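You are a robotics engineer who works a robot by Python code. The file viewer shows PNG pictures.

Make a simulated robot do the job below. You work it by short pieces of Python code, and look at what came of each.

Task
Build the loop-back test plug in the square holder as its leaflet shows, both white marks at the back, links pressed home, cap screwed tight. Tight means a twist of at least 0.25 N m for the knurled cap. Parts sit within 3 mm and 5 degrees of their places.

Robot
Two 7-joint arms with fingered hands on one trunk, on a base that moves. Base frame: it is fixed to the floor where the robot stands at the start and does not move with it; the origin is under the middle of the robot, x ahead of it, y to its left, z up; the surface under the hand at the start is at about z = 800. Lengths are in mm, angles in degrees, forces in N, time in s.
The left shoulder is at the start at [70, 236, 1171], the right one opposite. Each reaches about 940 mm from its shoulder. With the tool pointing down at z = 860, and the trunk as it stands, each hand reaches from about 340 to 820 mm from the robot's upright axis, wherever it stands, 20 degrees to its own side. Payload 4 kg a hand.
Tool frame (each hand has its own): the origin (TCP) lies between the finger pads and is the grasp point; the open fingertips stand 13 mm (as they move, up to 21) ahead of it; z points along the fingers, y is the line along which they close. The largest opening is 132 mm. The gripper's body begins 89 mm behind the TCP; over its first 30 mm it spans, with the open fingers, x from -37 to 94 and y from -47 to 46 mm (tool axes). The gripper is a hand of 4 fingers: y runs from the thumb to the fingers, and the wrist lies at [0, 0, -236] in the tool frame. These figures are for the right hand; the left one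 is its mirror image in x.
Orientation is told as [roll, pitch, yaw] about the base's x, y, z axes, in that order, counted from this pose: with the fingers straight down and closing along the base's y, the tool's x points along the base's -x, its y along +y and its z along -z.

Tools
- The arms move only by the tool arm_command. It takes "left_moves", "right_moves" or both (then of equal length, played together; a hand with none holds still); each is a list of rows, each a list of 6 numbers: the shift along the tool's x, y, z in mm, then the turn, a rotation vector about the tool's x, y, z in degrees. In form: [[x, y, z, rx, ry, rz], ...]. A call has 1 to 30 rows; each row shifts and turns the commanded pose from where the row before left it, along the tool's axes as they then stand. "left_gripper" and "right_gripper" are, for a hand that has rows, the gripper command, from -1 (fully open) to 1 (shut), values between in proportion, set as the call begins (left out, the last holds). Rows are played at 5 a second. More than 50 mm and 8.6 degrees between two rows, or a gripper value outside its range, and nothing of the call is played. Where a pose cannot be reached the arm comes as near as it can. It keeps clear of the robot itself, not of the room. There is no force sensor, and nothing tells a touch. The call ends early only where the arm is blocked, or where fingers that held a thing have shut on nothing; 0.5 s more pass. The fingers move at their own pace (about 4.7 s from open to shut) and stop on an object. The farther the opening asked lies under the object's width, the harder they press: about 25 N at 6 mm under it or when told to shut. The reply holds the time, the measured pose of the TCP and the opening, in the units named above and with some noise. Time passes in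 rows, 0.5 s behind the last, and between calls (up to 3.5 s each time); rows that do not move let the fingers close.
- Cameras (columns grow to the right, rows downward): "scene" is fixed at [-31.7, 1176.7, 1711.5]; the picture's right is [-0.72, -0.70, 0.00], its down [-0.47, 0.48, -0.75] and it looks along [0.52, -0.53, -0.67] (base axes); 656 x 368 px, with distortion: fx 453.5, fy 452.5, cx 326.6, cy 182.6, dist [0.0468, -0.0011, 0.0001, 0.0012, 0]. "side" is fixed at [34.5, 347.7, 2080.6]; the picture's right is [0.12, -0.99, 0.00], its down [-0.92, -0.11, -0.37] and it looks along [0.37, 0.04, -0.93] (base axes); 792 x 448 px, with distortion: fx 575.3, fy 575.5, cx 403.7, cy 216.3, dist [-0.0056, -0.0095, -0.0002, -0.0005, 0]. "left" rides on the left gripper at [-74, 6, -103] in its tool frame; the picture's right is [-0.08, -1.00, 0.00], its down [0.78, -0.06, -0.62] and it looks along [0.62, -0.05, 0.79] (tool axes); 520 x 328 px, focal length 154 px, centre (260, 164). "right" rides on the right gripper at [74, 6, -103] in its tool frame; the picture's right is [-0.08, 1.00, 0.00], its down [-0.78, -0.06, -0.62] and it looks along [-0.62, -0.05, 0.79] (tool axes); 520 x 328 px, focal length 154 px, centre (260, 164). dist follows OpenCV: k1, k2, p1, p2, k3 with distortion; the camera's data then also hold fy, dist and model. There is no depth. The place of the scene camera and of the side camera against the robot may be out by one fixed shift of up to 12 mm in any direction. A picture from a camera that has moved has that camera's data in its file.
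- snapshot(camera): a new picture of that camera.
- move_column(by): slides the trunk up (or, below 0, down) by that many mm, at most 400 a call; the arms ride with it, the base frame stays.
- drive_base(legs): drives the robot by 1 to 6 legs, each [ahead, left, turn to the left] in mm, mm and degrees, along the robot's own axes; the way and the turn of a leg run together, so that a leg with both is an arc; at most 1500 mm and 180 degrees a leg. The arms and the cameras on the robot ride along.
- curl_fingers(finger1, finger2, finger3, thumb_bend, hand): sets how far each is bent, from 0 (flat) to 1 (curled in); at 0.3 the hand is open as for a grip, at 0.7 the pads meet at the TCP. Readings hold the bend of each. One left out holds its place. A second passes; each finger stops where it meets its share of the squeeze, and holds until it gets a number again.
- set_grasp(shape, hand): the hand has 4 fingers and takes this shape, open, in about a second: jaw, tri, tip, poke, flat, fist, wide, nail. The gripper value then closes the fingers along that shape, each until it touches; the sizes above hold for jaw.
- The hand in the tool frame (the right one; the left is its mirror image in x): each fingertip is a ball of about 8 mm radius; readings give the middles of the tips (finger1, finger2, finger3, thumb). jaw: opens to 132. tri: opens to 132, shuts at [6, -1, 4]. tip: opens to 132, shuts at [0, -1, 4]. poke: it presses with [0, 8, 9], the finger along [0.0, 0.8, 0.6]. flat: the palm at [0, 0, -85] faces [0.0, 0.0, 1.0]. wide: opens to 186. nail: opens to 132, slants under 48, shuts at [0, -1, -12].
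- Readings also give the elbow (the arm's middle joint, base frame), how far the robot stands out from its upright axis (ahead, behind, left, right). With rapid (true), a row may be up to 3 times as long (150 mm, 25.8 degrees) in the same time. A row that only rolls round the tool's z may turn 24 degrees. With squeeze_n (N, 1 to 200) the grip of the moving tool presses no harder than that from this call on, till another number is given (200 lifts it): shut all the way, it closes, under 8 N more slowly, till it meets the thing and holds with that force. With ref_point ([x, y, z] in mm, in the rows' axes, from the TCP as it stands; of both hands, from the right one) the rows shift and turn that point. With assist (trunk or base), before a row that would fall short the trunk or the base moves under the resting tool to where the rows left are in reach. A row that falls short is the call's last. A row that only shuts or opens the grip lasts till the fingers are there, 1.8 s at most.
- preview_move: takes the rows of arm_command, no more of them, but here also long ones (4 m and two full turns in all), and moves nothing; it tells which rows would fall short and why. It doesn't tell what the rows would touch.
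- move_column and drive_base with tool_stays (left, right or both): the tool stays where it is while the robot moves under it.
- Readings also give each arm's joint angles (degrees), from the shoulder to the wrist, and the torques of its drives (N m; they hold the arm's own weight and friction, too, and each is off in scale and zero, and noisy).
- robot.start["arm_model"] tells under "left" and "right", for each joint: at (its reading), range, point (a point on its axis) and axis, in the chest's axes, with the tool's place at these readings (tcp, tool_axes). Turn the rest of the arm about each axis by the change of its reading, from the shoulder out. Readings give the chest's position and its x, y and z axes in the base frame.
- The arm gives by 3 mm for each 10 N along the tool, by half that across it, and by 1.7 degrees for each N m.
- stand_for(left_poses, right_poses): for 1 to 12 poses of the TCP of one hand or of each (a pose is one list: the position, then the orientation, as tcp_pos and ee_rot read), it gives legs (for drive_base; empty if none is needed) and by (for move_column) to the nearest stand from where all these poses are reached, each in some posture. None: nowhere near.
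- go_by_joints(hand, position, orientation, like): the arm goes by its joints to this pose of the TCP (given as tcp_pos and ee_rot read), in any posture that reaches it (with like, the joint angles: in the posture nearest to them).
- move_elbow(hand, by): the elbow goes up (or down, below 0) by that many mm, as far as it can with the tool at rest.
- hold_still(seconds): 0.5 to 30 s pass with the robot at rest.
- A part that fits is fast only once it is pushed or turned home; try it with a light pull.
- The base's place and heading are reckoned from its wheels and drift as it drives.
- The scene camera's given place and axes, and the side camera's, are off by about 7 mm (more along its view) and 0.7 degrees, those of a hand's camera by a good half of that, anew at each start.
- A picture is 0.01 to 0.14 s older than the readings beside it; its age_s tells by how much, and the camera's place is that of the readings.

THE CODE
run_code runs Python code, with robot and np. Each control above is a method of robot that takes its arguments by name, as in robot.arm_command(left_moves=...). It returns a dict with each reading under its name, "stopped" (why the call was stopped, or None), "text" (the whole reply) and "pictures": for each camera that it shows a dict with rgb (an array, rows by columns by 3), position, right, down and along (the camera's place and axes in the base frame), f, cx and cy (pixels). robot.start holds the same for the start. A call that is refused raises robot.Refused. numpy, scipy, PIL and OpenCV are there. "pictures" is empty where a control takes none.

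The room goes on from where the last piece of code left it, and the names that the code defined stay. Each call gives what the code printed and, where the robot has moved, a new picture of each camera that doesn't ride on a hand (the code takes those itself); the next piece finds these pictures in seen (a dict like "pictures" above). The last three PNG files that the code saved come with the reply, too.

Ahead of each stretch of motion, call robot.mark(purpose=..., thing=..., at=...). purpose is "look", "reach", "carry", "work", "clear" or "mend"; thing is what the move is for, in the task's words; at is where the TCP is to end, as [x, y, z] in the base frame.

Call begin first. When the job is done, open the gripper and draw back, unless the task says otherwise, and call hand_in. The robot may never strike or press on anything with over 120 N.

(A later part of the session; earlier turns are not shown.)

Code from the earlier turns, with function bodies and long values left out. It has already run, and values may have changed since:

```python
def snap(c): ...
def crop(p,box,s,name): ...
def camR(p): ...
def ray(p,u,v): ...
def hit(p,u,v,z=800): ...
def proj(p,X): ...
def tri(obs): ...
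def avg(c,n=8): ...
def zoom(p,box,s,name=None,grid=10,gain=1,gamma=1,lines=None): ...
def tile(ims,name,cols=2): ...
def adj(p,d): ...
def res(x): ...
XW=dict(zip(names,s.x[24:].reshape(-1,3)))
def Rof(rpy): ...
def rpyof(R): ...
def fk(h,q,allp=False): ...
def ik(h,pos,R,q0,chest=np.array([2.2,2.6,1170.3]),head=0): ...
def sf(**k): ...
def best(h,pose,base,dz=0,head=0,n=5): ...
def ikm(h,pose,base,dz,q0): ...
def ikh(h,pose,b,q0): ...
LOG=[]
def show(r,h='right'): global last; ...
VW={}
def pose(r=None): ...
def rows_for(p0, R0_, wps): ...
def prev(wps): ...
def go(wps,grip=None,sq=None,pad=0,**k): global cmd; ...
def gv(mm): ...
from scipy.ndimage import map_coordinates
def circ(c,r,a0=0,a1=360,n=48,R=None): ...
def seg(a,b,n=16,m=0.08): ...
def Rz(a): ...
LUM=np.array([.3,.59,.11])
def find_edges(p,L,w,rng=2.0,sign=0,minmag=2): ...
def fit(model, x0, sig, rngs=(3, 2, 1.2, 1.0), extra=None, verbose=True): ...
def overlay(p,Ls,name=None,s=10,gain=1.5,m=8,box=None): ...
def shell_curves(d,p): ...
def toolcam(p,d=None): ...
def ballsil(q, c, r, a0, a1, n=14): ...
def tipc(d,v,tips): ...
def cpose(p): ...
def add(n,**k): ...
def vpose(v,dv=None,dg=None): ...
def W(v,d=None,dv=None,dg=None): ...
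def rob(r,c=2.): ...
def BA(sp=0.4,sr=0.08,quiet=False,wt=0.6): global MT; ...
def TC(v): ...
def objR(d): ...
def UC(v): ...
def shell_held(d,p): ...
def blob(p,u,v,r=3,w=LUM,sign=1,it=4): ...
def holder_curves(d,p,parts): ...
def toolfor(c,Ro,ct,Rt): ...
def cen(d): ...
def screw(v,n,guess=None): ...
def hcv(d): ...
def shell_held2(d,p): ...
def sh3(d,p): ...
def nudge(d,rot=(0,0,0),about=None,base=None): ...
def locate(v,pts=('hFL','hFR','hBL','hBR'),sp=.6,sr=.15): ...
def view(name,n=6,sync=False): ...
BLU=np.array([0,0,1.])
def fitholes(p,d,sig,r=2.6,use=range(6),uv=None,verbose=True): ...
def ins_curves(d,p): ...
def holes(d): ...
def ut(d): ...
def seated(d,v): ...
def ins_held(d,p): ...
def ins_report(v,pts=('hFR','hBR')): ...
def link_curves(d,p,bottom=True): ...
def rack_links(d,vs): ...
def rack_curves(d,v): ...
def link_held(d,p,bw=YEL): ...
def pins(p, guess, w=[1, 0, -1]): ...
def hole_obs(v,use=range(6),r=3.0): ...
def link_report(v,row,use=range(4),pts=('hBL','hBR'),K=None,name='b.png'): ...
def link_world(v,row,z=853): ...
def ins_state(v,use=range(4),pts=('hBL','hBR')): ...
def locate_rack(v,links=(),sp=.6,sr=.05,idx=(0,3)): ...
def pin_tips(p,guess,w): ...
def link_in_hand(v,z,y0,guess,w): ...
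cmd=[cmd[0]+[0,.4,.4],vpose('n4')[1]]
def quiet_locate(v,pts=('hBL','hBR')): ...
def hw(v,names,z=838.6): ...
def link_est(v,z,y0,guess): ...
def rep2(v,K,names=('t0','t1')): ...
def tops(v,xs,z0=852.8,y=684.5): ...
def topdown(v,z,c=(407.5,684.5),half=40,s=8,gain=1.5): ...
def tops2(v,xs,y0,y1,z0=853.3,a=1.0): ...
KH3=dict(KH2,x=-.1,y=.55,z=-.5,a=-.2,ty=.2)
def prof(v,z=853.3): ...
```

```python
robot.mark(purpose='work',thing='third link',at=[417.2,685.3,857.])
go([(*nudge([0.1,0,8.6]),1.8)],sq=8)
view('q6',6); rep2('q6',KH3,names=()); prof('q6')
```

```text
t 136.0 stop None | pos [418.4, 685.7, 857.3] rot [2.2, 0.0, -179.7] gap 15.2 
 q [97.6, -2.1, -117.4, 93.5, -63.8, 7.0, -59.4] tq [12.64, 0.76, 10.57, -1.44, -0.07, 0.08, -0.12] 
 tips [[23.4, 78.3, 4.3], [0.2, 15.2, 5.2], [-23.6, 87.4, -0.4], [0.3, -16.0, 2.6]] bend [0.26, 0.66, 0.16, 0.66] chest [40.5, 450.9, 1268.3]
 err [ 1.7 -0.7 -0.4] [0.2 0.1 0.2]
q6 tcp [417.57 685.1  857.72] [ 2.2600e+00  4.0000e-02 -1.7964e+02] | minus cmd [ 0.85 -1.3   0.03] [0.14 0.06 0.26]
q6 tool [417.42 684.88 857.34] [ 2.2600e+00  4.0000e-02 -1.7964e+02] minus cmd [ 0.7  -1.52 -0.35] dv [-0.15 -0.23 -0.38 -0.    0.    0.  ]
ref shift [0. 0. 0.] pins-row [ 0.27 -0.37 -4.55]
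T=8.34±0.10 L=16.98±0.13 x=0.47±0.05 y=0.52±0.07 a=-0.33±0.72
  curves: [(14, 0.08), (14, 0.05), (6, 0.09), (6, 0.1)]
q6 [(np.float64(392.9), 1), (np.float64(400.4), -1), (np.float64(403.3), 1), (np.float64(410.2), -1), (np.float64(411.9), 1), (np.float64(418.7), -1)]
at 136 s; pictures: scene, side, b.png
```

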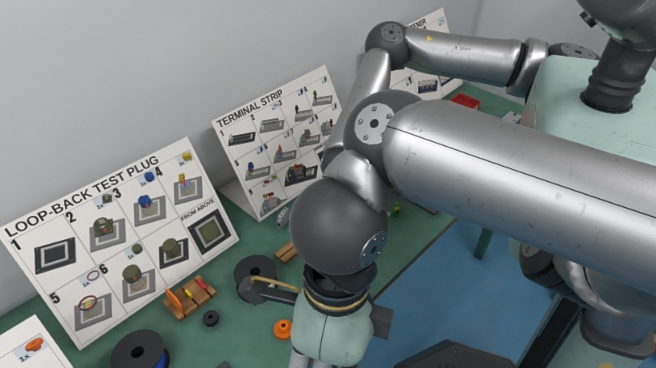

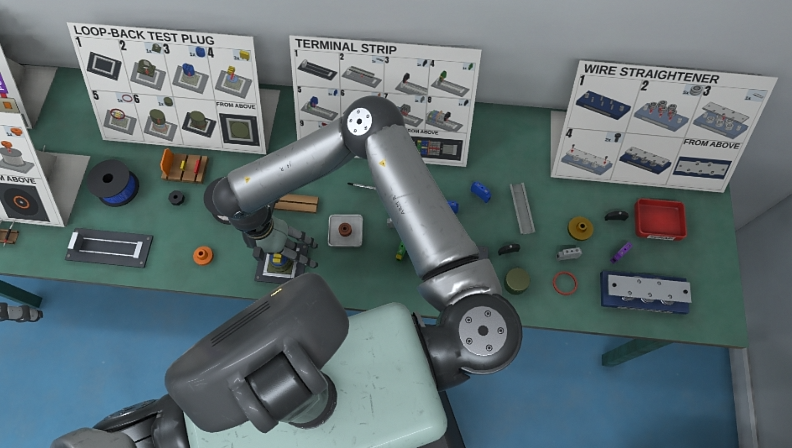

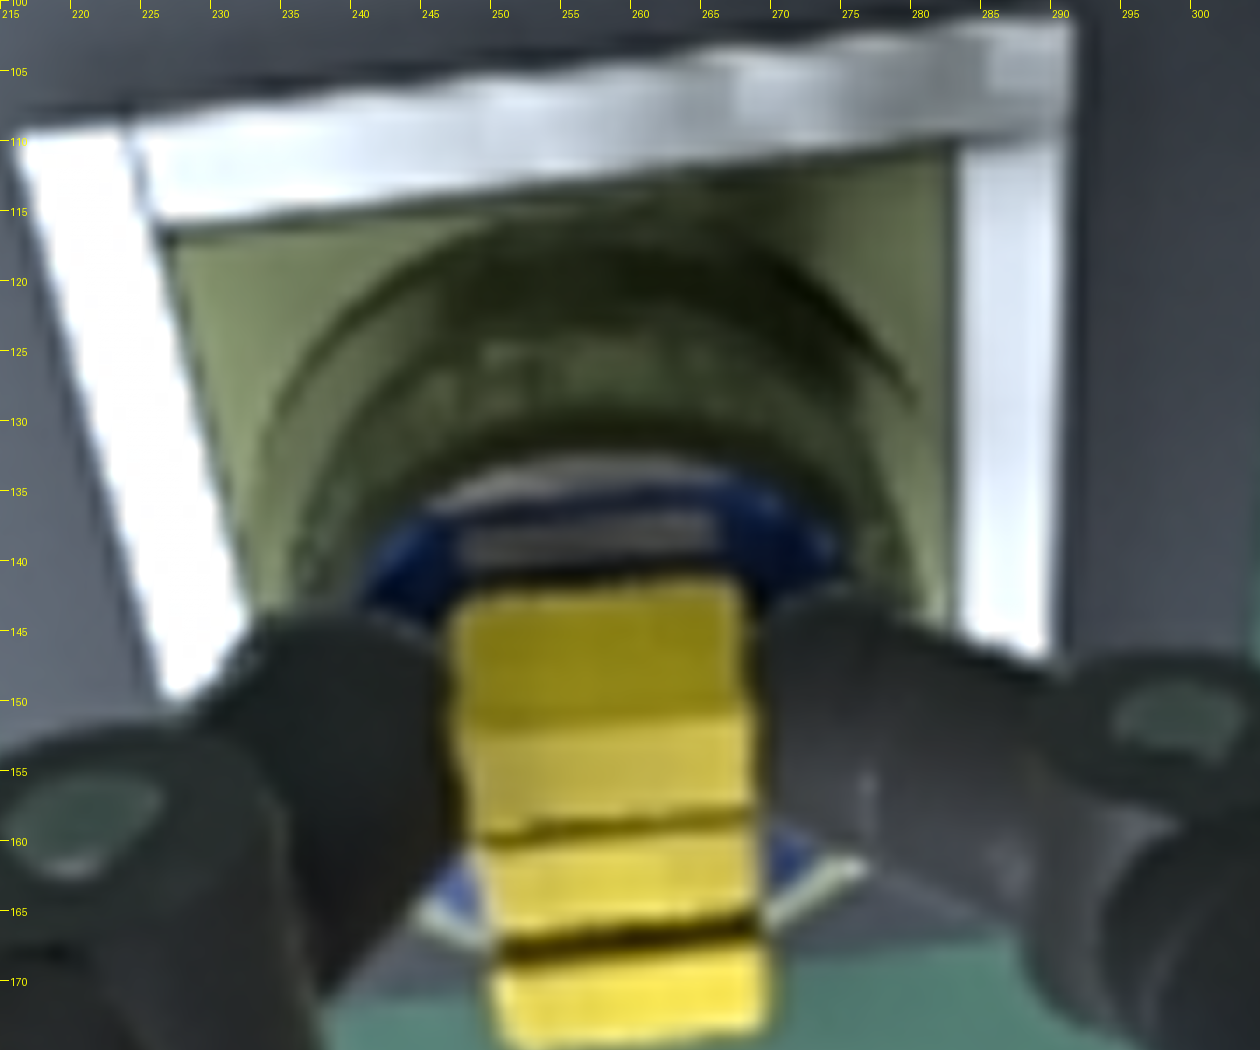

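```python
for v in ['m1','m2','m3','m4','m5','m6','m7','m8','m9','m10']: print(v,vpose(v)[0].round(1),rpyof(vpose(v)[1]).round(1),'cmd',VW[v]['cmd'][0].round(1),rpyof(VW[v]['cmd'][1]).round(1),VW[v]['gap'])
tile([zoom(VW[v],(230,110,290,175),7,None,grid=5,gain=1.8,gamma=.8) for v in('m5','m6','m7','m8','m9','m10','o4','o10','q3','q4','q5','q6')],'a.png',cols=4)
for r in LOG[-48:]: print(r['time'],r['right_tcp_pos'],r['right_ee_rot'],r['right_finger_gap'],r['right_joint torques'])
```

```text
m1 [396.2 692.6 870.1] [   2.9   -0.7 -179.5] cmd [395.4 691.7 869.9] [   2.7   -0.8 -179.5] 15.6
m2 [395.  691.2 862.8] [   2.8   -0.7 -179.4] cmd [394.7 690.9 862.6] [   2.7   -0.8 -179.5] 15.6
m3 [395.3 691.7 861.1] [   2.8   -0.6 -179.4] cmd [394.9 691.3 861.6] [   2.7   -0.8 -179.5] 15.6
m4 [395.2 691.9 859.1] [   2.9   -0.6 -179.4] cmd [394.9 691.3 858.6] [   2.7   -0.8 -179.5] 15.6
m5 [395.  691.6 853.7] [   2.8   -0.7 -179.4] cmd [394.9 691.3 852.6] [   2.7   -0.8 -179.5] 13.7
m6 [395.1 691.7 852.2] [   2.7   -0.6 -179.3] cmd [394.9 691.3 849.6] [   2.7   -0.8 -179.5] 14.6
m7 [395.1 691.1 853.6] [   2.7   -0.6 -179.4] cmd [394.9 691.3 854.1] [   2.7   -0.8 -179.5] 14.2
m8 [395.2 691.7 856.3] [   2.8   -0.7 -179.4] cmd [394.9 691.6 856.6] [   2.7   -0.8 -179.5] 14.2
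m9 [395.6 691.9 852.2] [   2.8   -0.7 -179.4] cmd [394.9 691.9 852. ] [   2.7   -0.8 -179.5] 36.6
m10 [395.5 691.6 873.7] [   2.8   -0.6 -179.4] cmd [394.9 691.9 874. ] [   2.7   -0.8 -179.5] 36.5
66.4 [396.1, 692.1, 870.4] [2.9, -0.7, -179.5] 15.6 [12.2, 0.88, 10.91, -1.03, 0.07, -0.07, -0.08]
67.4 [395.4, 690.3, 862.1] [2.8, -0.6, -179.4] 15.6 [11.75, 1.88, 10.52, -1.55, 0.07, 0.01, 0.0]
68.1 [396.5, 691.7, 861.2] [2.8, -0.6, -179.4] 15.6 [12.19, 1.59, 10.76, -1.69, 0.11, 0.05, -0.15]
69.3 [395.0, 691.7, 859.1] [2.8, -0.6, -179.4] 15.6 [11.76, 1.01, 9.84, -0.88, 0.09, -0.01, -0.07]
70.9 [395.5, 690.5, 851.9] [2.8, -0.6, -179.4] 13.7 [12.04, 0.71, 9.45, -0.5, -0.06, -0.09, -0.1]
72.1 [395.7, 691.9, 852.3] [2.7, -0.6, -179.3] 14.6 [11.06, 0.56, 7.08, -1.39, -0.08, -0.09, -0.12]
73.2 [395.3, 691.6, 852.8] [2.7, -0.6, -179.4] 14.2 [12.2, 1.32, 10.45, -0.96, -0.28, 0.16, -0.07]
74.1 [394.2, 691.4, 856.4] [2.8, -0.6, -179.4] 14.2 [12.98, 0.58, 10.15, -1.18, -0.11, 0.03, -0.11]
74.9 [395.6, 692.8, 853.0] [2.8, -0.6, -179.4] 14.2 [11.26, 1.68, 8.8, -1.36, 0.14, -0.17, -0.06]
77.4 [396.1, 691.9, 852.2] [2.8, -0.6, -179.4] 36.6 [11.87, 1.81, 10.92, -1.11, 0.0, 0.01, -0.01]
78.3 [394.7, 691.2, 874.0] [2.8, -0.6, -179.4] 36.5 [12.93, 1.21, 11.21, -0.36, -0.01, 0.07, 0.02]
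80.3 [556.5, 731.2, 850.1] [0.3, -0.1, -179.0] 25.8 [14.96, 0.99, 8.29, -2.71, 0.09, 0.0, -0.02]
82.3 [556.6, 729.5, 825.4] [0.2, 0.0, -179.0] 25.7 [14.6, 0.04, 7.8, -2.9, 0.11, 0.08, -0.06]
84.2 [556.4, 729.5, 825.2] [0.2, -0.1, -179.0] 16.2 [14.95, 0.0, 7.57, -3.29, -0.02, -0.02, 0.0]
86.0 [547.8, 726.0, 874.1] [0.2, 0.0, -179.0] 16.2 [14.32, 0.85, 8.38, -3.2, -0.04, 0.08, -0.14]
88.5 [407.0, 683.7, 870.0] [2.4, 0.2, 179.2] 16.2 [12.79, 1.67, 10.41, -1.82, 0.09, 0.0, -0.09]
90.0 [407.5, 685.2, 863.9] [2.4, 0.2, 179.2] 16.2 [12.81, 1.68, 9.91, -1.77, 0.01, 0.09, -0.12]
91.7 [408.3, 684.3, 859.3] [2.4, 0.2, 179.1] 16.2 [12.29, 1.38, 9.84, -1.44, 0.0, -0.09, 0.0]
94.0 [407.9, 684.3, 852.5] [2.1, 0.3, 179.1] 16.5 [10.27, 0.98, 6.81, 0.35, -0.03, 0.1, -0.06]
95.1 [408.9, 684.4, 855.7] [2.4, 0.3, 179.1] 15.0 [12.92, 0.92, 10.53, -1.1, -0.03, 0.03, -0.06]
96.0 [407.8, 684.5, 857.2] [2.4, 0.3, 179.1] 15.0 [12.89, 1.11, 11.28, -0.92, -0.02, -0.02, -0.08]
97.3 [408.3, 684.1, 865.8] [2.4, 0.3, 179.1] 15.0 [12.88, 1.77, 10.44, -1.5, 0.07, 0.05, -0.1]
98.4 [407.8, 683.7, 863.1] [2.4, 0.4, -178.7] 14.6 [11.9, 0.6, 10.36, -1.0, 0.0, -0.12, 0.01]
100.1 [408.3, 683.3, 857.3] [2.4, 0.4, -178.8] 14.6 [12.51, 1.17, 10.1, -1.48, 0.1, 0.02, 0.07]
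102.6 [407.4, 687.2, 851.9] [1.9, 0.3, -178.6] 17.2 [8.66, 1.48, 3.55, -0.6, -0.06, -0.13, -0.1]
104.1 [407.7, 683.6, 856.4] [2.4, 0.4, -178.7] 15.9 [12.63, 1.33, 9.76, -1.16, -0.09, 0.02, -0.05]
105.2 [408.4, 683.9, 863.5] [2.4, 0.4, -178.8] 15.9 [13.0, 0.78, 10.68, 0.0, -0.02, 0.08, -0.08]
107.4 [407.2, 684.6, 855.8] [2.4, 0.4, -178.8] 15.9 [12.03, 1.41, 9.93, -0.92, 0.04, -0.09, -0.1]
108.9 [407.3, 684.4, 855.8] [2.4, 0.4, -178.8] 28.2 [12.47, 0.85, 10.64, -1.07, 0.01, 0.01, 0.04]
111.8 [407.2, 701.8, 866.6] [3.5, 0.4, -178.7] 31.5 [10.56, 0.25, 10.05, -4.05, 2.02, -1.24, -0.09]
113.5 [407.0, 701.8, 872.9] [2.5, 0.4, -178.8] 24.7 [12.08, 1.86, 9.63, -1.57, 0.31, -0.27, -0.12]
113.5 [407.0, 701.8, 872.9] [2.5, 0.4, -178.8] 24.7 [12.08, 1.86, 9.63, -1.57, 0.31, -0.27, -0.12]
115.6 [408.0, 683.7, 872.1] [2.4, 0.4, -178.7] 28.8 [12.72, 1.74, 10.5, -1.23, -0.14, -0.02, -0.03]
116.8 [407.7, 684.4, 853.6] [2.4, 0.4, -178.7] 28.8 [12.61, 1.33, 11.22, -0.61, 0.0, -0.07, -0.02]
118.5 [407.9, 683.8, 855.6] [2.4, 0.4, -178.7] 16.8 [12.79, 1.72, 10.17, -0.65, -0.03, 0.03, -0.05]
119.4 [405.5, 684.1, 857.7] [2.4, 0.4, -178.7] 16.8 [13.1, 0.43, 9.73, -0.93, 0.05, 0.06, -0.11]
120.2 [407.8, 684.2, 854.7] [2.4, 0.4, -178.7] 16.8 [12.82, 0.92, 11.13, -1.86, 0.09, -0.1, 0.0]
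121.7 [407.8, 684.3, 854.9] [2.4, 0.4, -178.7] 26.4 [12.52, 1.27, 10.24, -0.9, 0.02, 0.05, -0.11]
124.0 [558.3, 683.7, 847.3] [0.0, -0.2, -178.5] 26.6 [14.74, 0.68, 9.71, -1.57, 0.04, -0.05, 0.01]
125.5 [557.9, 683.1, 826.1] [0.0, -0.1, -178.6] 26.5 [15.06, 0.77, 9.62, -1.74, 0.02, -0.07, -0.04]
127.0 [556.4, 684.4, 826.1] [0.0, -0.1, -178.6] 16.6 [14.81, 0.51, 9.03, -1.98, 0.07, -0.03, 0.0]
128.6 [547.0, 682.7, 874.7] [-0.1, 0.0, -178.6] 16.6 [14.33, 0.66, 9.22, -2.85, 0.01, 0.08, -0.05]
130.4 [418.3, 684.1, 869.5] [2.5, -0.1, -178.6] 16.6 [13.08, 1.13, 10.52, -0.8, 0.01, -0.09, -0.01]
131.3 [417.0, 686.1, 862.8] [2.2, -0.1, -179.7] 16.6 [12.22, 1.38, 10.15, -0.93, 0.08, -0.06, -0.03]
132.3 [418.0, 685.3, 857.8] [2.2, 0.0, -179.6] 16.6 [12.6, 0.94, 10.21, -1.94, -0.01, 0.01, -0.08]
133.7 [416.7, 685.2, 853.0] [2.0, 0.1, -179.7] 16.8 [11.45, 1.08, 7.6, 0.21, -0.07, 0.07, -0.02]
134.6 [416.7, 685.7, 852.9] [2.0, 0.1, -179.7] 16.6 [10.76, 1.69, 6.95, -0.14, 0.05, -0.01, -0.07]
136.0 [418.4, 685.7, 857.3] [2.2, 0.0, -179.7] 15.2 [12.64, 0.76, 10.57, -1.44, -0.07, 0.08, -0.12]
at 136 s; pictures: a.png
```

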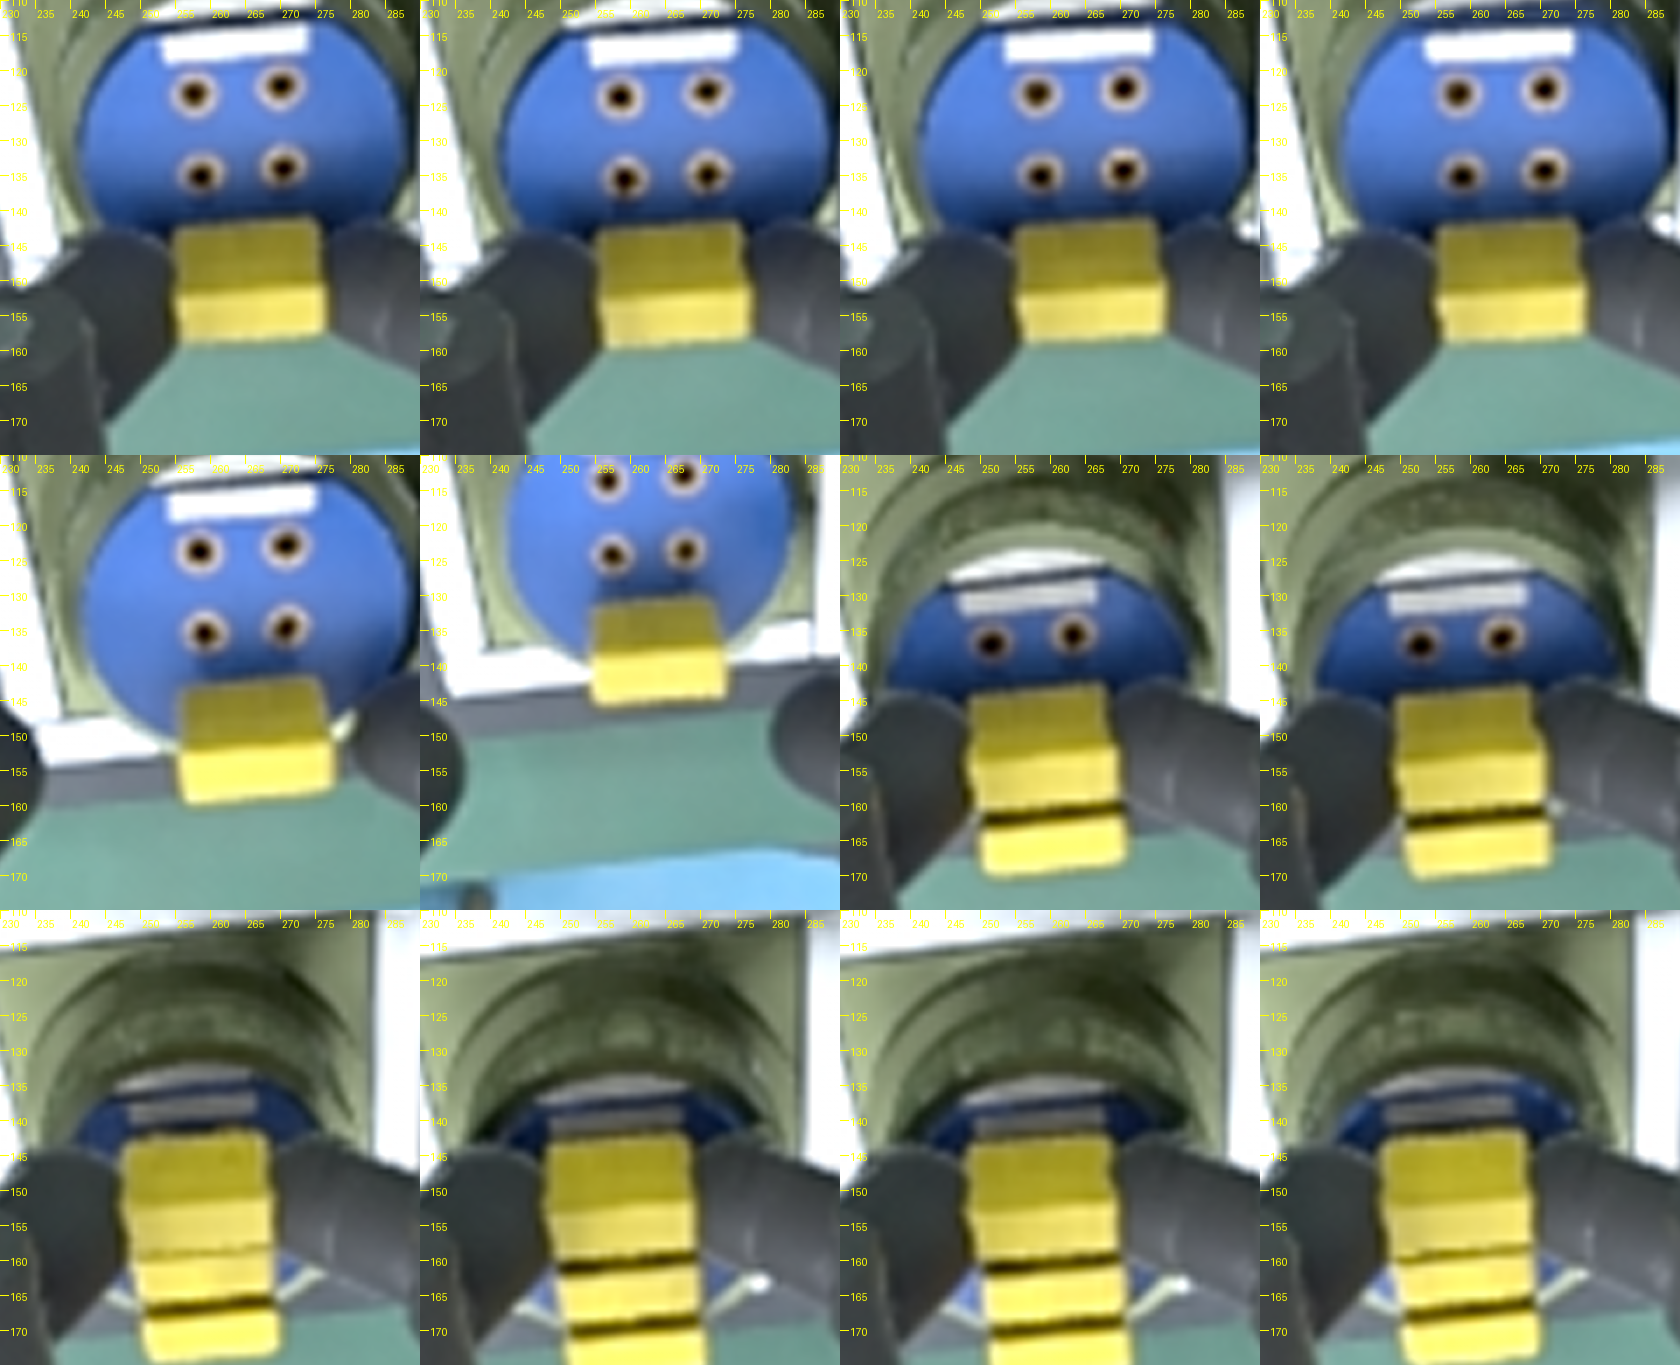

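```python
def topfit(v,x,z=853.3,y=684.4):
    p=W(v)
    def m(d):
        c=cen(d);R=Rz(d['a']);a=d['T']/2;b=d['L']/2;K=lambda x,y:c+R@[x,y,0]
        return [(p,seg(K(a,-b),K(a,b),20,.12),LUM,0),(p,seg(K(-a,-b),K(-a,b),20,.12),LUM,0),(p,seg(K(-a,b),K(a,b),8,.28),LUM,0),(p,seg(K(-a,-b),K(a,-b),8,.28),LUM,0)]
    d=fit(m,dict(x=x,y=y,z=z,a=.8,T=7.3,L=17.1),dict(x=2,y=2,a=5,T=.5,L=.5),rngs=(1.2,1,.8),verbose=False)
    return [round(float(d[k]),2) for k in('x','y','a','T','L')]
print('m6',topfit('m6',396.5),hw('m6',['t0','t1']).round(2).tolist())
print('m10',topfit('m10',396.5),hw('m10',['t0','t1']).round(2).tolist())
for v in('o4','o10','o14','c1','c2','c4'): print(v,topfit(v,396.5),topfit(v,406.6),hw(v,['t0','t1'])[:,:2].round(2).tolist())
for v in('q4','q5'): print(v,topfit(v,396.6),topfit(v,406.9),topfit(v,416.7))
```

```text
m6 [395.62, 684.58, -0.17, 7.1, 17.19] [[417.04, 688.91, 838.6], [416.86, 678.86, 838.6]]
m10 [396.37, 684.85, -0.12, 7.27, 17.92] [[417.57, 689.29, 838.6], [417.43, 679.3, 838.6]]
o4 [396.61, 684.1, 0.84, 7.29, 17.55] [406.6, 684.16, 0.43, 7.35, 17.09] [[417.38, 689.13], [417.35, 679.08]]
o10 [396.92, 683.84, 2.61, 7.25, 17.66] [406.92, 684.09, 1.95, 7.37, 17.16] [[417.47, 689.18], [417.59, 679.25]]
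o14 [396.61, 683.96, 2.05, 7.3, 17.78] [406.46, 684.37, 1.1, 7.27, 18.12] [[417.41, 689.24], [417.58, 679.48]]
c1 [396.14, 684.55, 0.42, 7.52, 17.79] [406.38, 684.48, 1.05, 7.21, 17.93] [[416.99, 689.31], [417.08, 679.55]]
c2 [395.82, 684.16, 0.6, 7.34, 17.32] [406.18, 684.07, 1.38, 7.17, 16.48] [[416.75, 689.1], [416.62, 679.08]]
c4 [396.47, 684.59, 1.47, 7.23, 17.67] [406.84, 684.56, 0.96, 7.16, 17.18] [[417.3, 689.52], [417.45, 679.64]]
q4 [396.58, 684.33, 1.29, 7.51, 17.57] [406.93, 684.62, 1.52, 7.36, 17.38] [416.63, 684.63, 1.59, 6.99, 16.89]
q5 [396.67, 684.6, 1.17, 7.54, 17.9] [407.01, 684.63, 0.89, 7.32, 17.72] [416.68, 685.01, 0.74, 7.02, 16.8]
at 136 s; pictures: none, as the robot has not moved
```

```python
robot.mark(purpose='mend',thing='third link',at=[417.3,685.3,863.3])
c0=cmd[0].copy()
go([(c0+[0,0,9.5],cmd[1],3.2),(c0+[0.1,0,6.2],cmd[1],1.7)])
view('q7',6); rep2('q7',KH3,names=()); prof('q7'); print(topfit('q7',396.6))
```

```text
t 137.3 stop None | pos [417.9, 685.0, 864.0] rot [2.2, 0.0, -179.7] gap 15.3 
 q [98.3, -1.8, -116.9, 94.1, -64.3, 7.5, -59.1] tq [12.64, 1.33, 10.34, -1.38, 0.03, -0.08, -0.09] 
 tips [[23.4, 78.3, 4.3], [0.2, 15.2, 5.2], [-23.6, 87.4, -0.4], [0.3, -16.0, 2.6]] bend [0.26, 0.66, 0.16, 0.66] chest [40.6, 451.0, 1268.3]
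 err [ 1.1 -1.4  0.1] [0.2 0.1 0.2]
q7 tcp [417.66 685.31 864.37] [ 2.3000e+00  1.0000e-02 -1.7967e+02] | minus cmd [ 0.84 -1.09  0.48] [0.1  0.09 0.23]
q7 tool [417.38 685.06 864.67] [ 2.3000e+00  1.0000e-02 -1.7967e+02] minus cmd [ 0.55 -1.34  0.78] dv [-0.28 -0.25  0.3  -0.    0.    0.01]
ref shift [0. 0. 0.] pins-row [ 0.21 -0.2   2.77]
T=9.11±0.11 L=16.83±0.13 x=0.90±0.06 y=0.49±0.07 a=0.29±0.83
  curves: [(14, 0.02), (14, 0.1), (6, 0.05), (6, 0.1)]
q7 [(np.float64(393.2), 1), (np.float64(400.6), -1), (np.float64(403.6), 1), (np.float64(406.3), -1), (np.float64(413.6), -1), (np.float64(423.8), -1)]
[396.82, 684.32, 1.96, 7.42, 17.36]
at 137 s; pictures: scene, side, b.png
```

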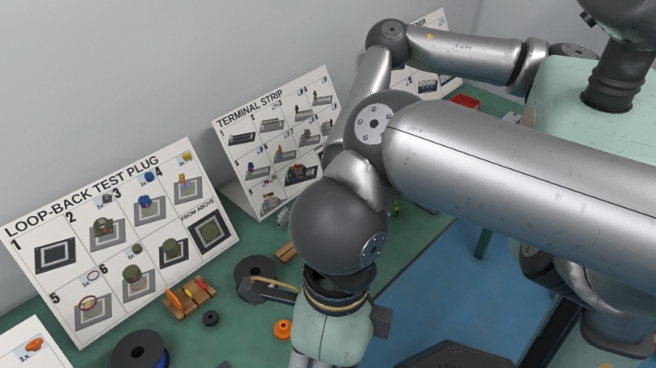

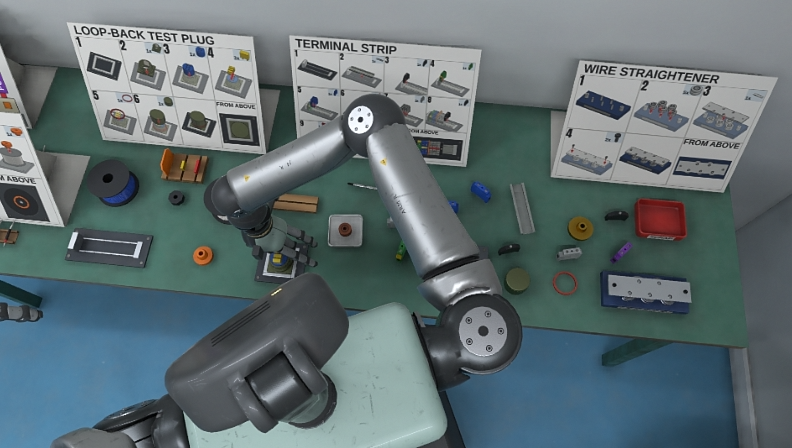

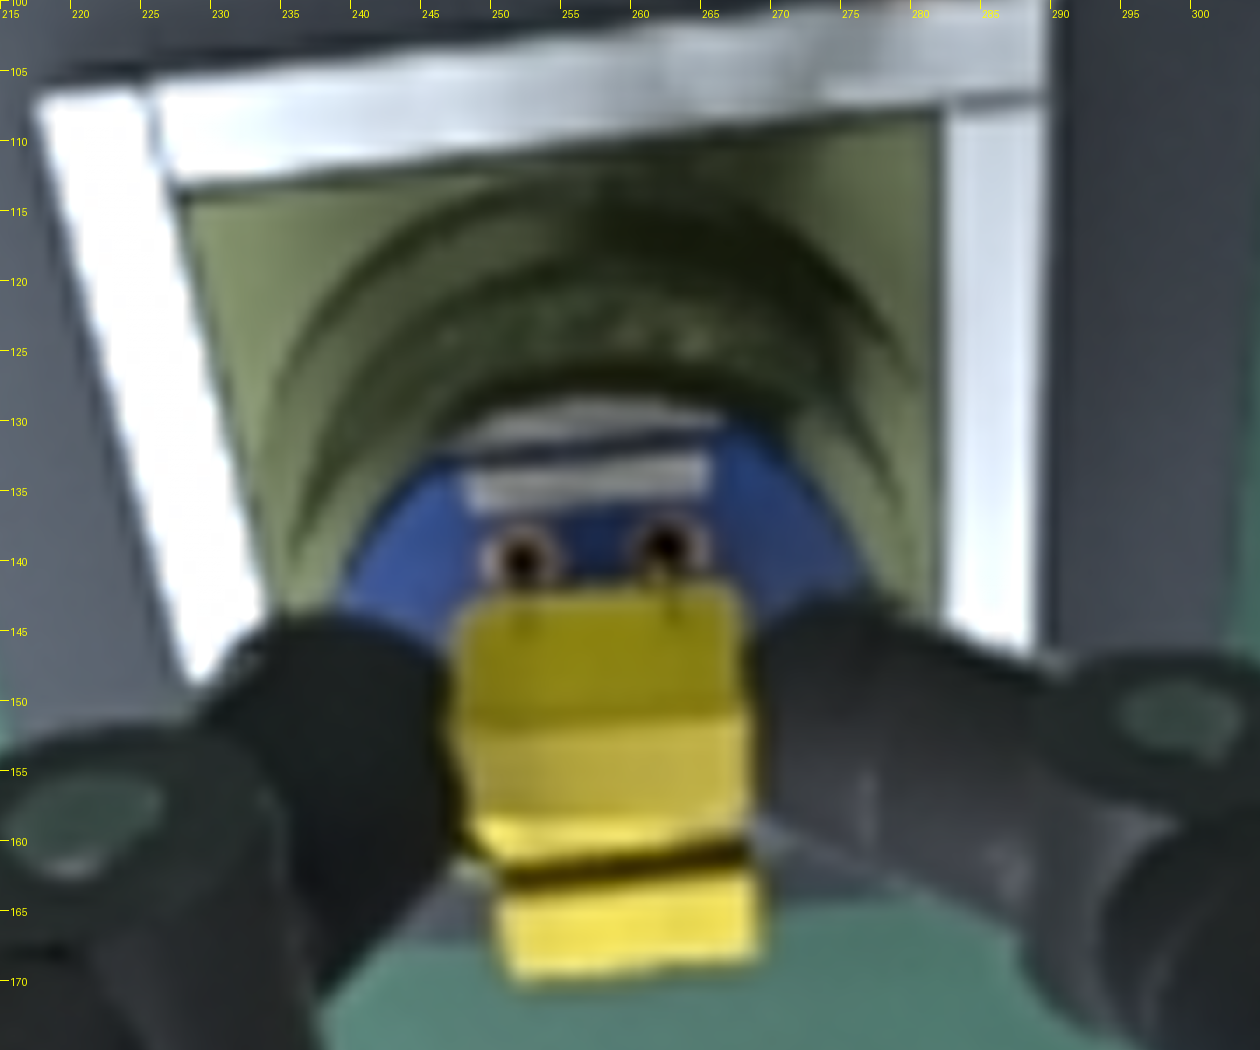

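```python
robot.mark(purpose='work',thing='third link',at=[417.5,685.2,853.3])
c0=cmd[0].copy(); R1=nudge([0,0,0],rot=(0,0,.6))[1]
go([(c0+[0.05,0.05,-7.5],R1,2),(c0+[0.6,-0.2,-13.0],R1,1.4)])
view('q8',6); rep2('q8',KH3,names=()); prof('q8'); v='q8';print(v,topfit(v,396.6),topfit(v,406.9),topfit(v,417.2))
```

```text
t 139.1 stop None | pos [417.2, 686.7, 853.5] rot [2.2, 0.1, -179.0] gap 16.1 
 q [97.2, -2.2, -117.7, 93.0, -63.5, 6.7, -60.2] tq [10.14, 1.25, 6.31, -0.6, -0.02, -0.19, -0.09] 
 tips [[23.4, 78.3, 4.3], [0.2, 15.2, 5.2], [-23.6, 87.4, -0.4], [0.3, -16.0, 2.6]] bend [0.26, 0.66, 0.16, 0.66] chest [39.8, 450.6, 1268.5]
 err [-0.2  0.5  2.6] [0.2 0.  0.3]
q8 tcp [416.87 686.6  853.45] [ 2.1700e+00  7.0000e-02 -1.7908e+02] | minus cmd [-0.55  0.39  2.57] [0.23 0.04 0.22]
q8 tool [417.62 685.7  854.15] [ 2.1700e+00  7.0000e-02 -1.7908e+02] minus cmd [ 0.2  -0.51  3.26] dv [ 0.75 -0.9   0.7  -0.01 -0.01  0.  ]
ref shift [0. 0. 0.] pins-row [ 0.49  0.49 -7.74]
T=7.14±0.11 L=16.95±0.12 x=0.15±0.05 y=0.65±0.06 a=-0.12±0.75
  curves: [(14, 0.1), (14, 0.09), (6, 0.05), (6, 0.05)]
q8 [(np.float64(392.9), 1), (np.float64(400.5), -1), (np.float64(403.3), 1), (np.float64(410.7), -1), (np.float64(413.7), 1), (np.float64(420.9), -1)]
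q8 [396.64, 684.74, 2.15, 7.58, 17.18] [407.02, 684.64, 1.85, 7.35, 17.92] [417.22, 685.03, 1.14, 7.17, 17.03]
at 139 s; pictures: scene, side, b.png
```

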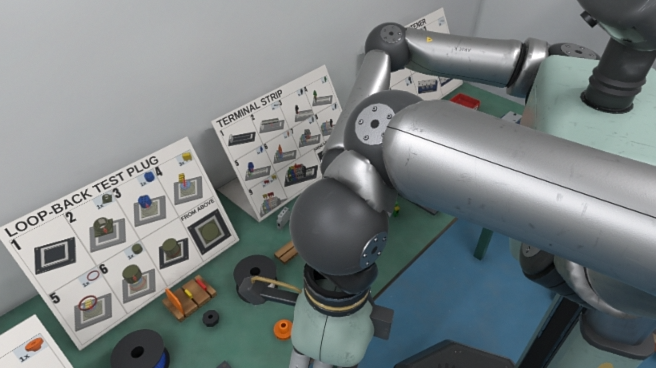

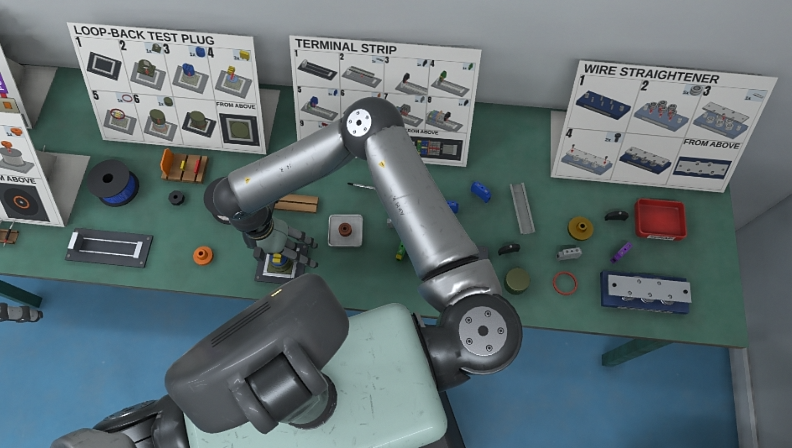

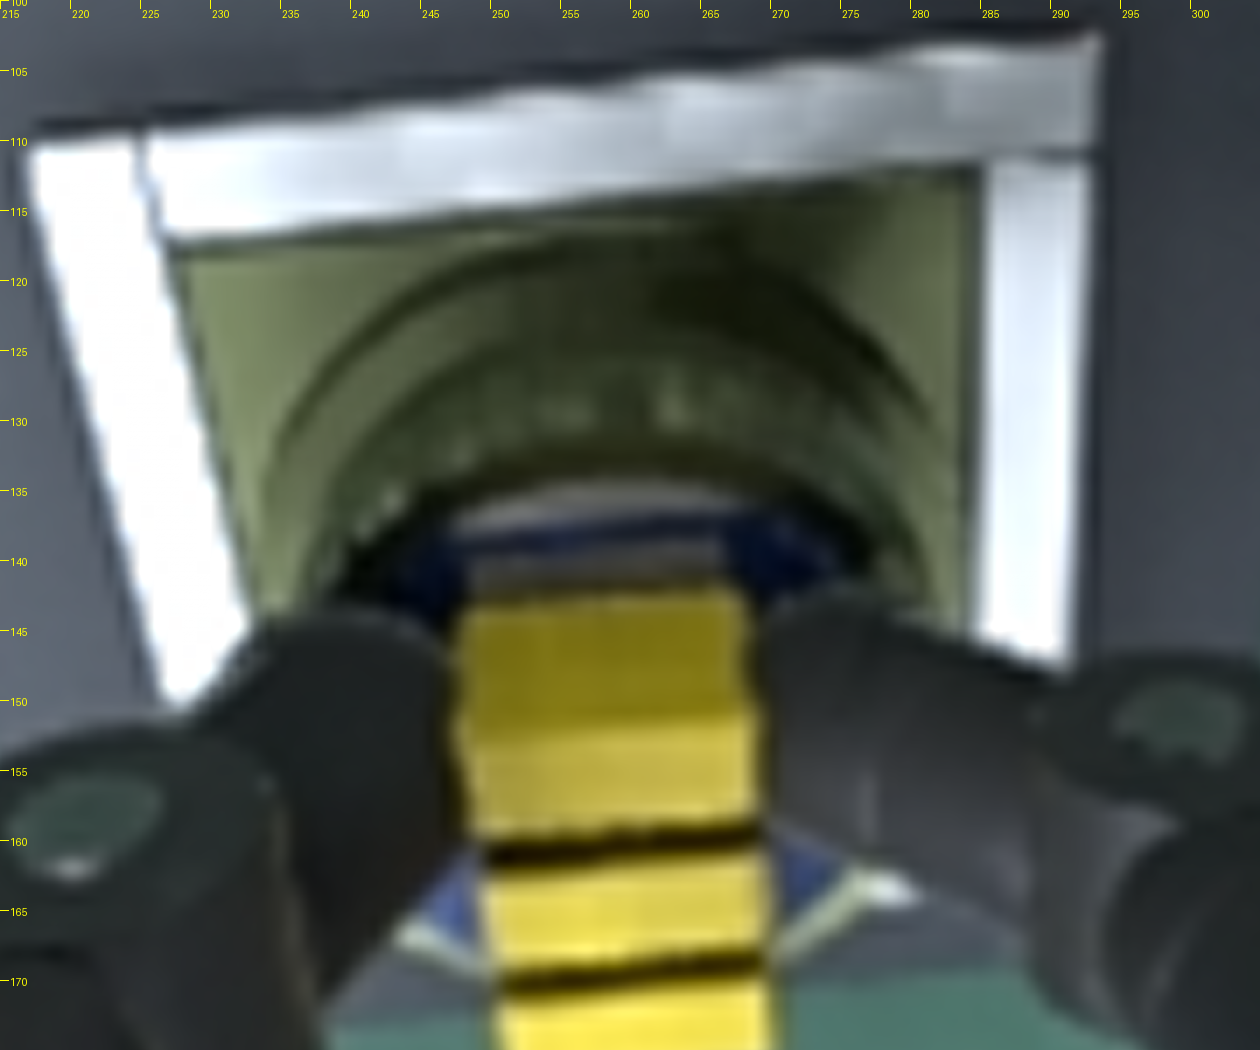

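```python
robot.mark(purpose='work',thing='third link',at=[417.5,685.2,857.])
go([(*nudge([-0.3,0.1,6.6]),1.7)])
view('q9',6); rep2('q9',KH3,names=()); prof('q9')
```

```text
t 140.1 stop None | pos [417.2, 685.7, 856.8] rot [2.3, 0.0, -179.0] gap 16.0 
 q [97.5, -2.1, -117.5, 93.4, -63.8, 6.9, -60.0] tq [13.11, 1.73, 10.25, -1.27, -0.14, -0.02, -0.08] 
 tips [[23.4, 78.3, 4.3], [-0.7, 16.1, 3.9], [-23.6, 87.4, -0.4], [0.3, -16.0, 2.6]] bend [0.26, 0.66, 0.16, 0.66] chest [40.5, 451.0, 1268.3]
 err [ 0.1 -0.6 -0.7] [0.1 0.1 0.3]
q9 tcp [417.17 685.03 856.79] [ 2.2900e+00 -1.0000e-02 -1.7906e+02] | minus cmd [ 0.05 -1.27 -0.7 ] [0.1  0.11 0.24]
q9 tool [417.9  685.22 855.89] [ 2.2900e+00 -1.0000e-02 -1.7906e+02] minus cmd [ 0.78 -1.09 -1.6 ] dv [ 0.72  0.19 -0.9   0.   -0.    0.01]
ref shift [0. 0. 0.] pins-row [ 0.73 -0.04 -6.  ]
T=7.02±0.10 L=16.87±0.12 x=-0.17±0.05 y=0.59±0.06 a=-0.51±0.73
  curves: [(14, 0.05), (14, 0.1), (6, 0.05), (6, 0.09)]
q9 [(np.float64(393.1), 1), (np.float64(400.6), -1), (np.float64(403.6), 1), (np.float64(410.8), -1), (np.float64(413.0), 1), (np.float64(420.1), -1)]
at 140 s; pictures: scene, side, b.png
```

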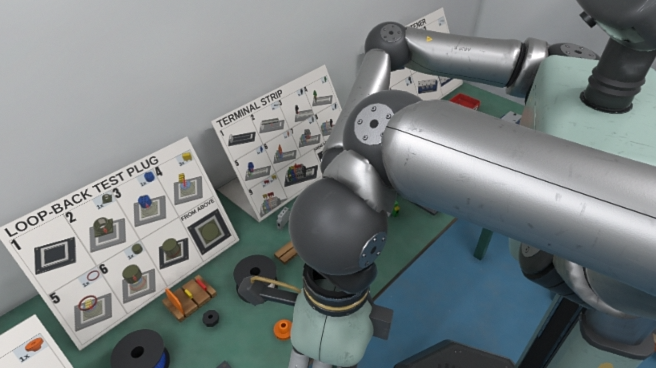

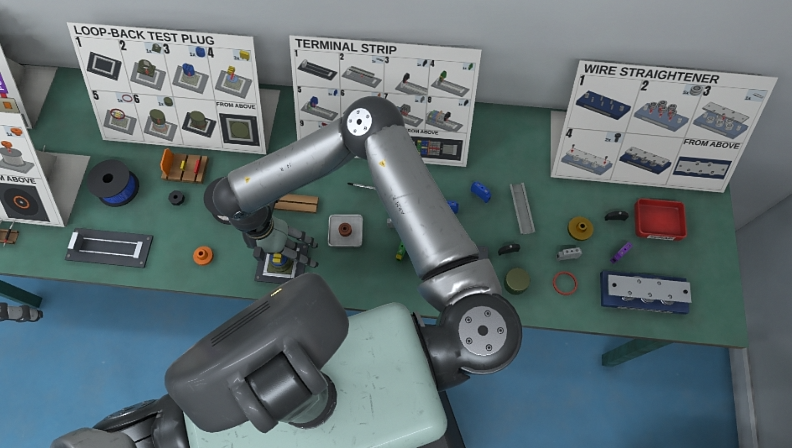

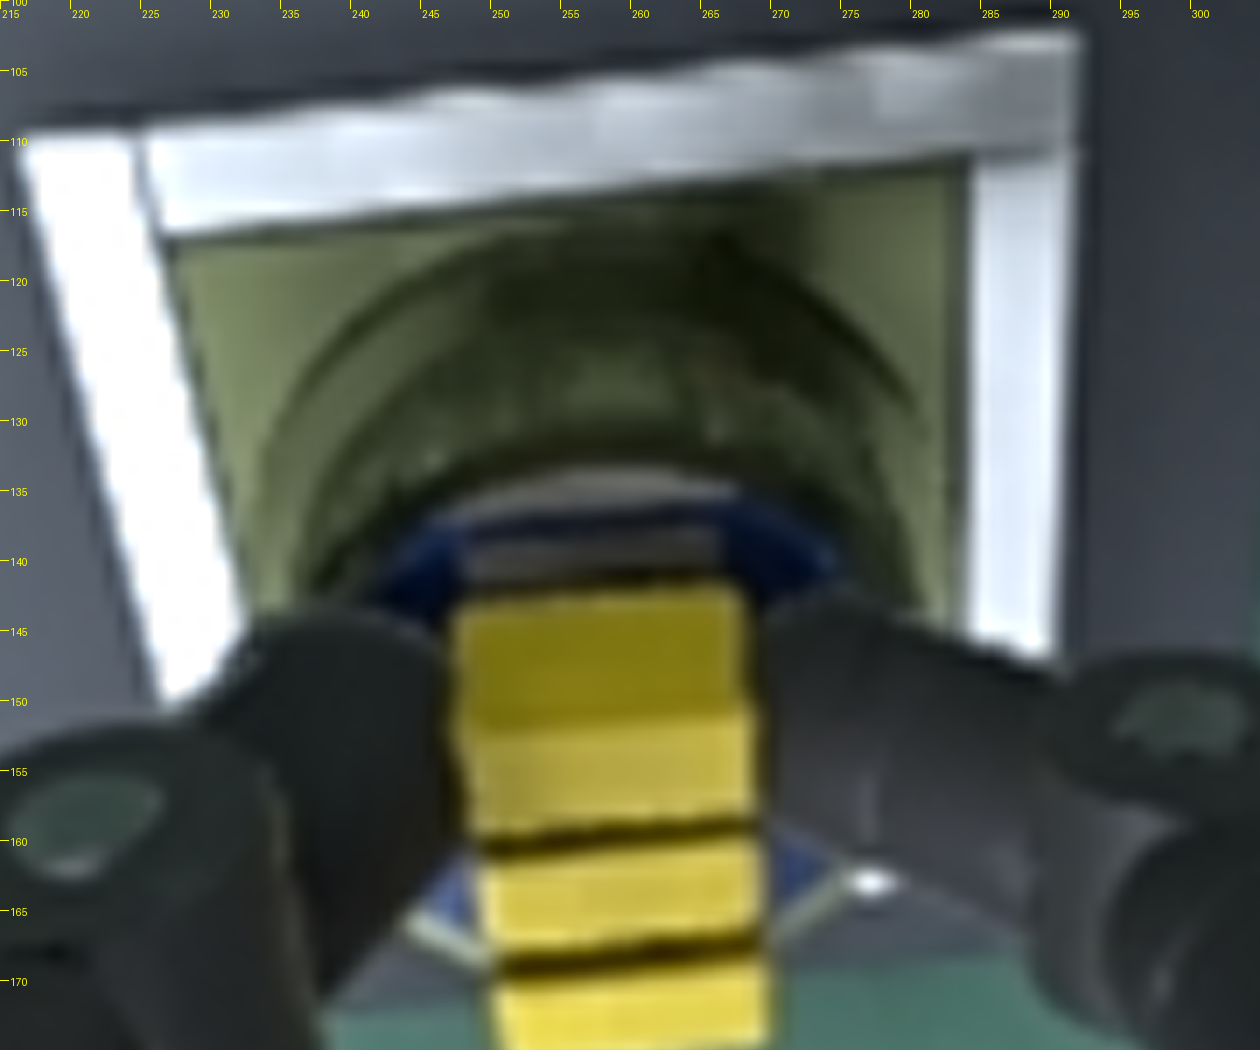

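```python
def relpx(v,x,y=684.4,dz=0):
    p=W(v); f=topfit(v,x,853.3+dz,y)
    h=np.array([hit(p,*blob(p,*proj(p,XW[n]+[0,0,dz])[0],r=2.4,w=BLU,sign=-1),838.6+dz) for n in('t0','t1')])
    return f,h.mean(0)[:2].round(2),(h.mean(0)[:2]-f[:2]).round(2)
for v,dz in(('m5',0),('m6',0),('m7',0.3),('m8',3),('m9',0),('m10',0)): print(v,relpx(v,396,684.5,dz))
for v,dz in(('o13',0),('o14',0),('c2',0),('c3',3),('c4',0)): print(v,relpx(v,396.4,684.5,dz),relpx(v,406.6,684.5,dz)[::2])
print([k for k in XW])
```

```text
m5 ([395.0, 684.87, -1.23, 7.04, 17.46], array([416.74, 684.36]), array([21.74, -0.51]))
m6 ([395.61, 684.58, -0.13, 7.1, 17.2], array([416.95, 683.88]), array([21.34, -0.7 ]))
m7 ([395.47, 684.25, -1.23, 6.91, 17.16], array([416.85, 683.48]), array([21.38, -0.77]))
m8 ([395.35, 684.83, -1.9, 6.96, 17.06], array([416.83, 684.01]), array([21.48, -0.82]))
m9 ([396.26, 684.7, -0.08, 7.12, 17.86], array([417.51, 684.14]), array([21.25, -0.56]))
m10 ([396.36, 684.83, -0.15, 7.28, 17.9], array([417.5 , 684.29]), array([21.14, -0.54]))
o13 ([396.64, 684.05, 2.14, 7.0, 17.67], array([417.62, 684.4 ]), array([20.98,  0.35])) ([405.63, 684.61, 1.56, 7.08, 17.37], array([11.99, -0.21]))
o14 ([396.59, 683.95, 2.26, 7.3, 17.77], array([417.49, 684.36]), array([20.9 ,  0.41])) ([406.46, 684.37, 1.14, 7.28, 18.11], array([ 1.103e+01, -1.000e-02]))
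c2 ([395.82, 684.17, 0.61, 7.34, 17.36], array([416.68, 684.09]), array([20.86, -0.08])) ([406.19, 684.06, 1.43, 7.18, 16.47], array([10.49,  0.03]))
c3 ([395.14, 685.24, 0.72, 7.31, 17.33], array([416.02, 685.15]), array([20.88, -0.09])) ([405.44, 685.1, 1.58, 7.1, 16.56], array([10.58,  0.05]))
c4 ([396.48, 684.58, 1.39, 7.23, 17.69], array([417.37, 684.58]), array([20.89,  0.  ])) ([406.84, 684.54, 0.93, 7.16, 17.23], array([10.53,  0.04]))
['hFL', 'hFR', 'hBL', 'hBR', 'pFL', 'pFR', 'pBL', 'pBR', 'pin', 'wL', 'wR', 'ring', 'cap', 'imark', 'ictr', 'smark', 'stop', 'tsBL', 'tsBR', 'tsTL', 'tsTR', 'wsTL', 'wsBL', 'b1', 'b2', 'sd', 'br', 'l1', 'l2', 'l3', 'r1', 'r2', 's0', 's1', 's2', 's3', 's4', 's5', 't0', 't1', 't2', 't3']
at 140 s; pictures: none, as the robot has not moved
```

```python
robot.mark(purpose='mend',thing='third link',at=[417.4,685.2,854.6])
c0=cmd[0].copy(); print(c0)
go([(c0+[-0.3,0,7.2],cmd[1],2.5)])
view('q10',6); rep2('q10',KH3,names=()); print(topfit('q10',396.6))
```

```text
[417.12127653 686.30173971 857.48964632]
t 141.1 stop None | pos [417.9, 685.2, 862.8] rot [2.5, 0.0, -179.2] gap 16.0 
 q [98.2, -1.9, -116.9, 93.9, -64.4, 7.4, -59.7] tq [13.01, 2.0, 10.35, -0.88, -0.02, 0.11, -0.1] 
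 tips [[23.4, 78.3, 4.3], [-0.7, 16.1, 3.9], [-23.6, 87.4, -0.4], [0.3, -16.0, 2.6]] bend [0.26, 0.66, 0.16, 0.66] chest [40.6, 451.0, 1268.3]
 err [ 1.1 -1.1 -1.9] [-0.1  0.1  0.1]
q10 tcp [417.37 685.28 862.47] [ 2.4700e+00  4.0000e-02 -1.7916e+02] | minus cmd [ 0.55 -1.02 -2.22] [-0.07  0.06  0.14]
q10 tool [417.16 685.41 862.92] [ 2.4600e+00  4.0000e-02 -1.7913e+02] minus cmd [ 0.34 -0.9  -1.77] dv [-0.21  0.13  0.45  0.01 -0.    0.03]
ref shift [0. 0. 0.] pins-row [0.01 0.08 1.03]
T=6.63±0.13 L=16.98±0.14 x=-0.26±0.06 y=0.54±0.07 a=-3.05±1.02
  curves: [(14, 0.19), (14, 0.2), (6, 0.05), (6, 0.15)]
[397.23, 684.63, 1.73, 7.46, 17.66]
at 141 s; pictures: scene, side, b.png
```

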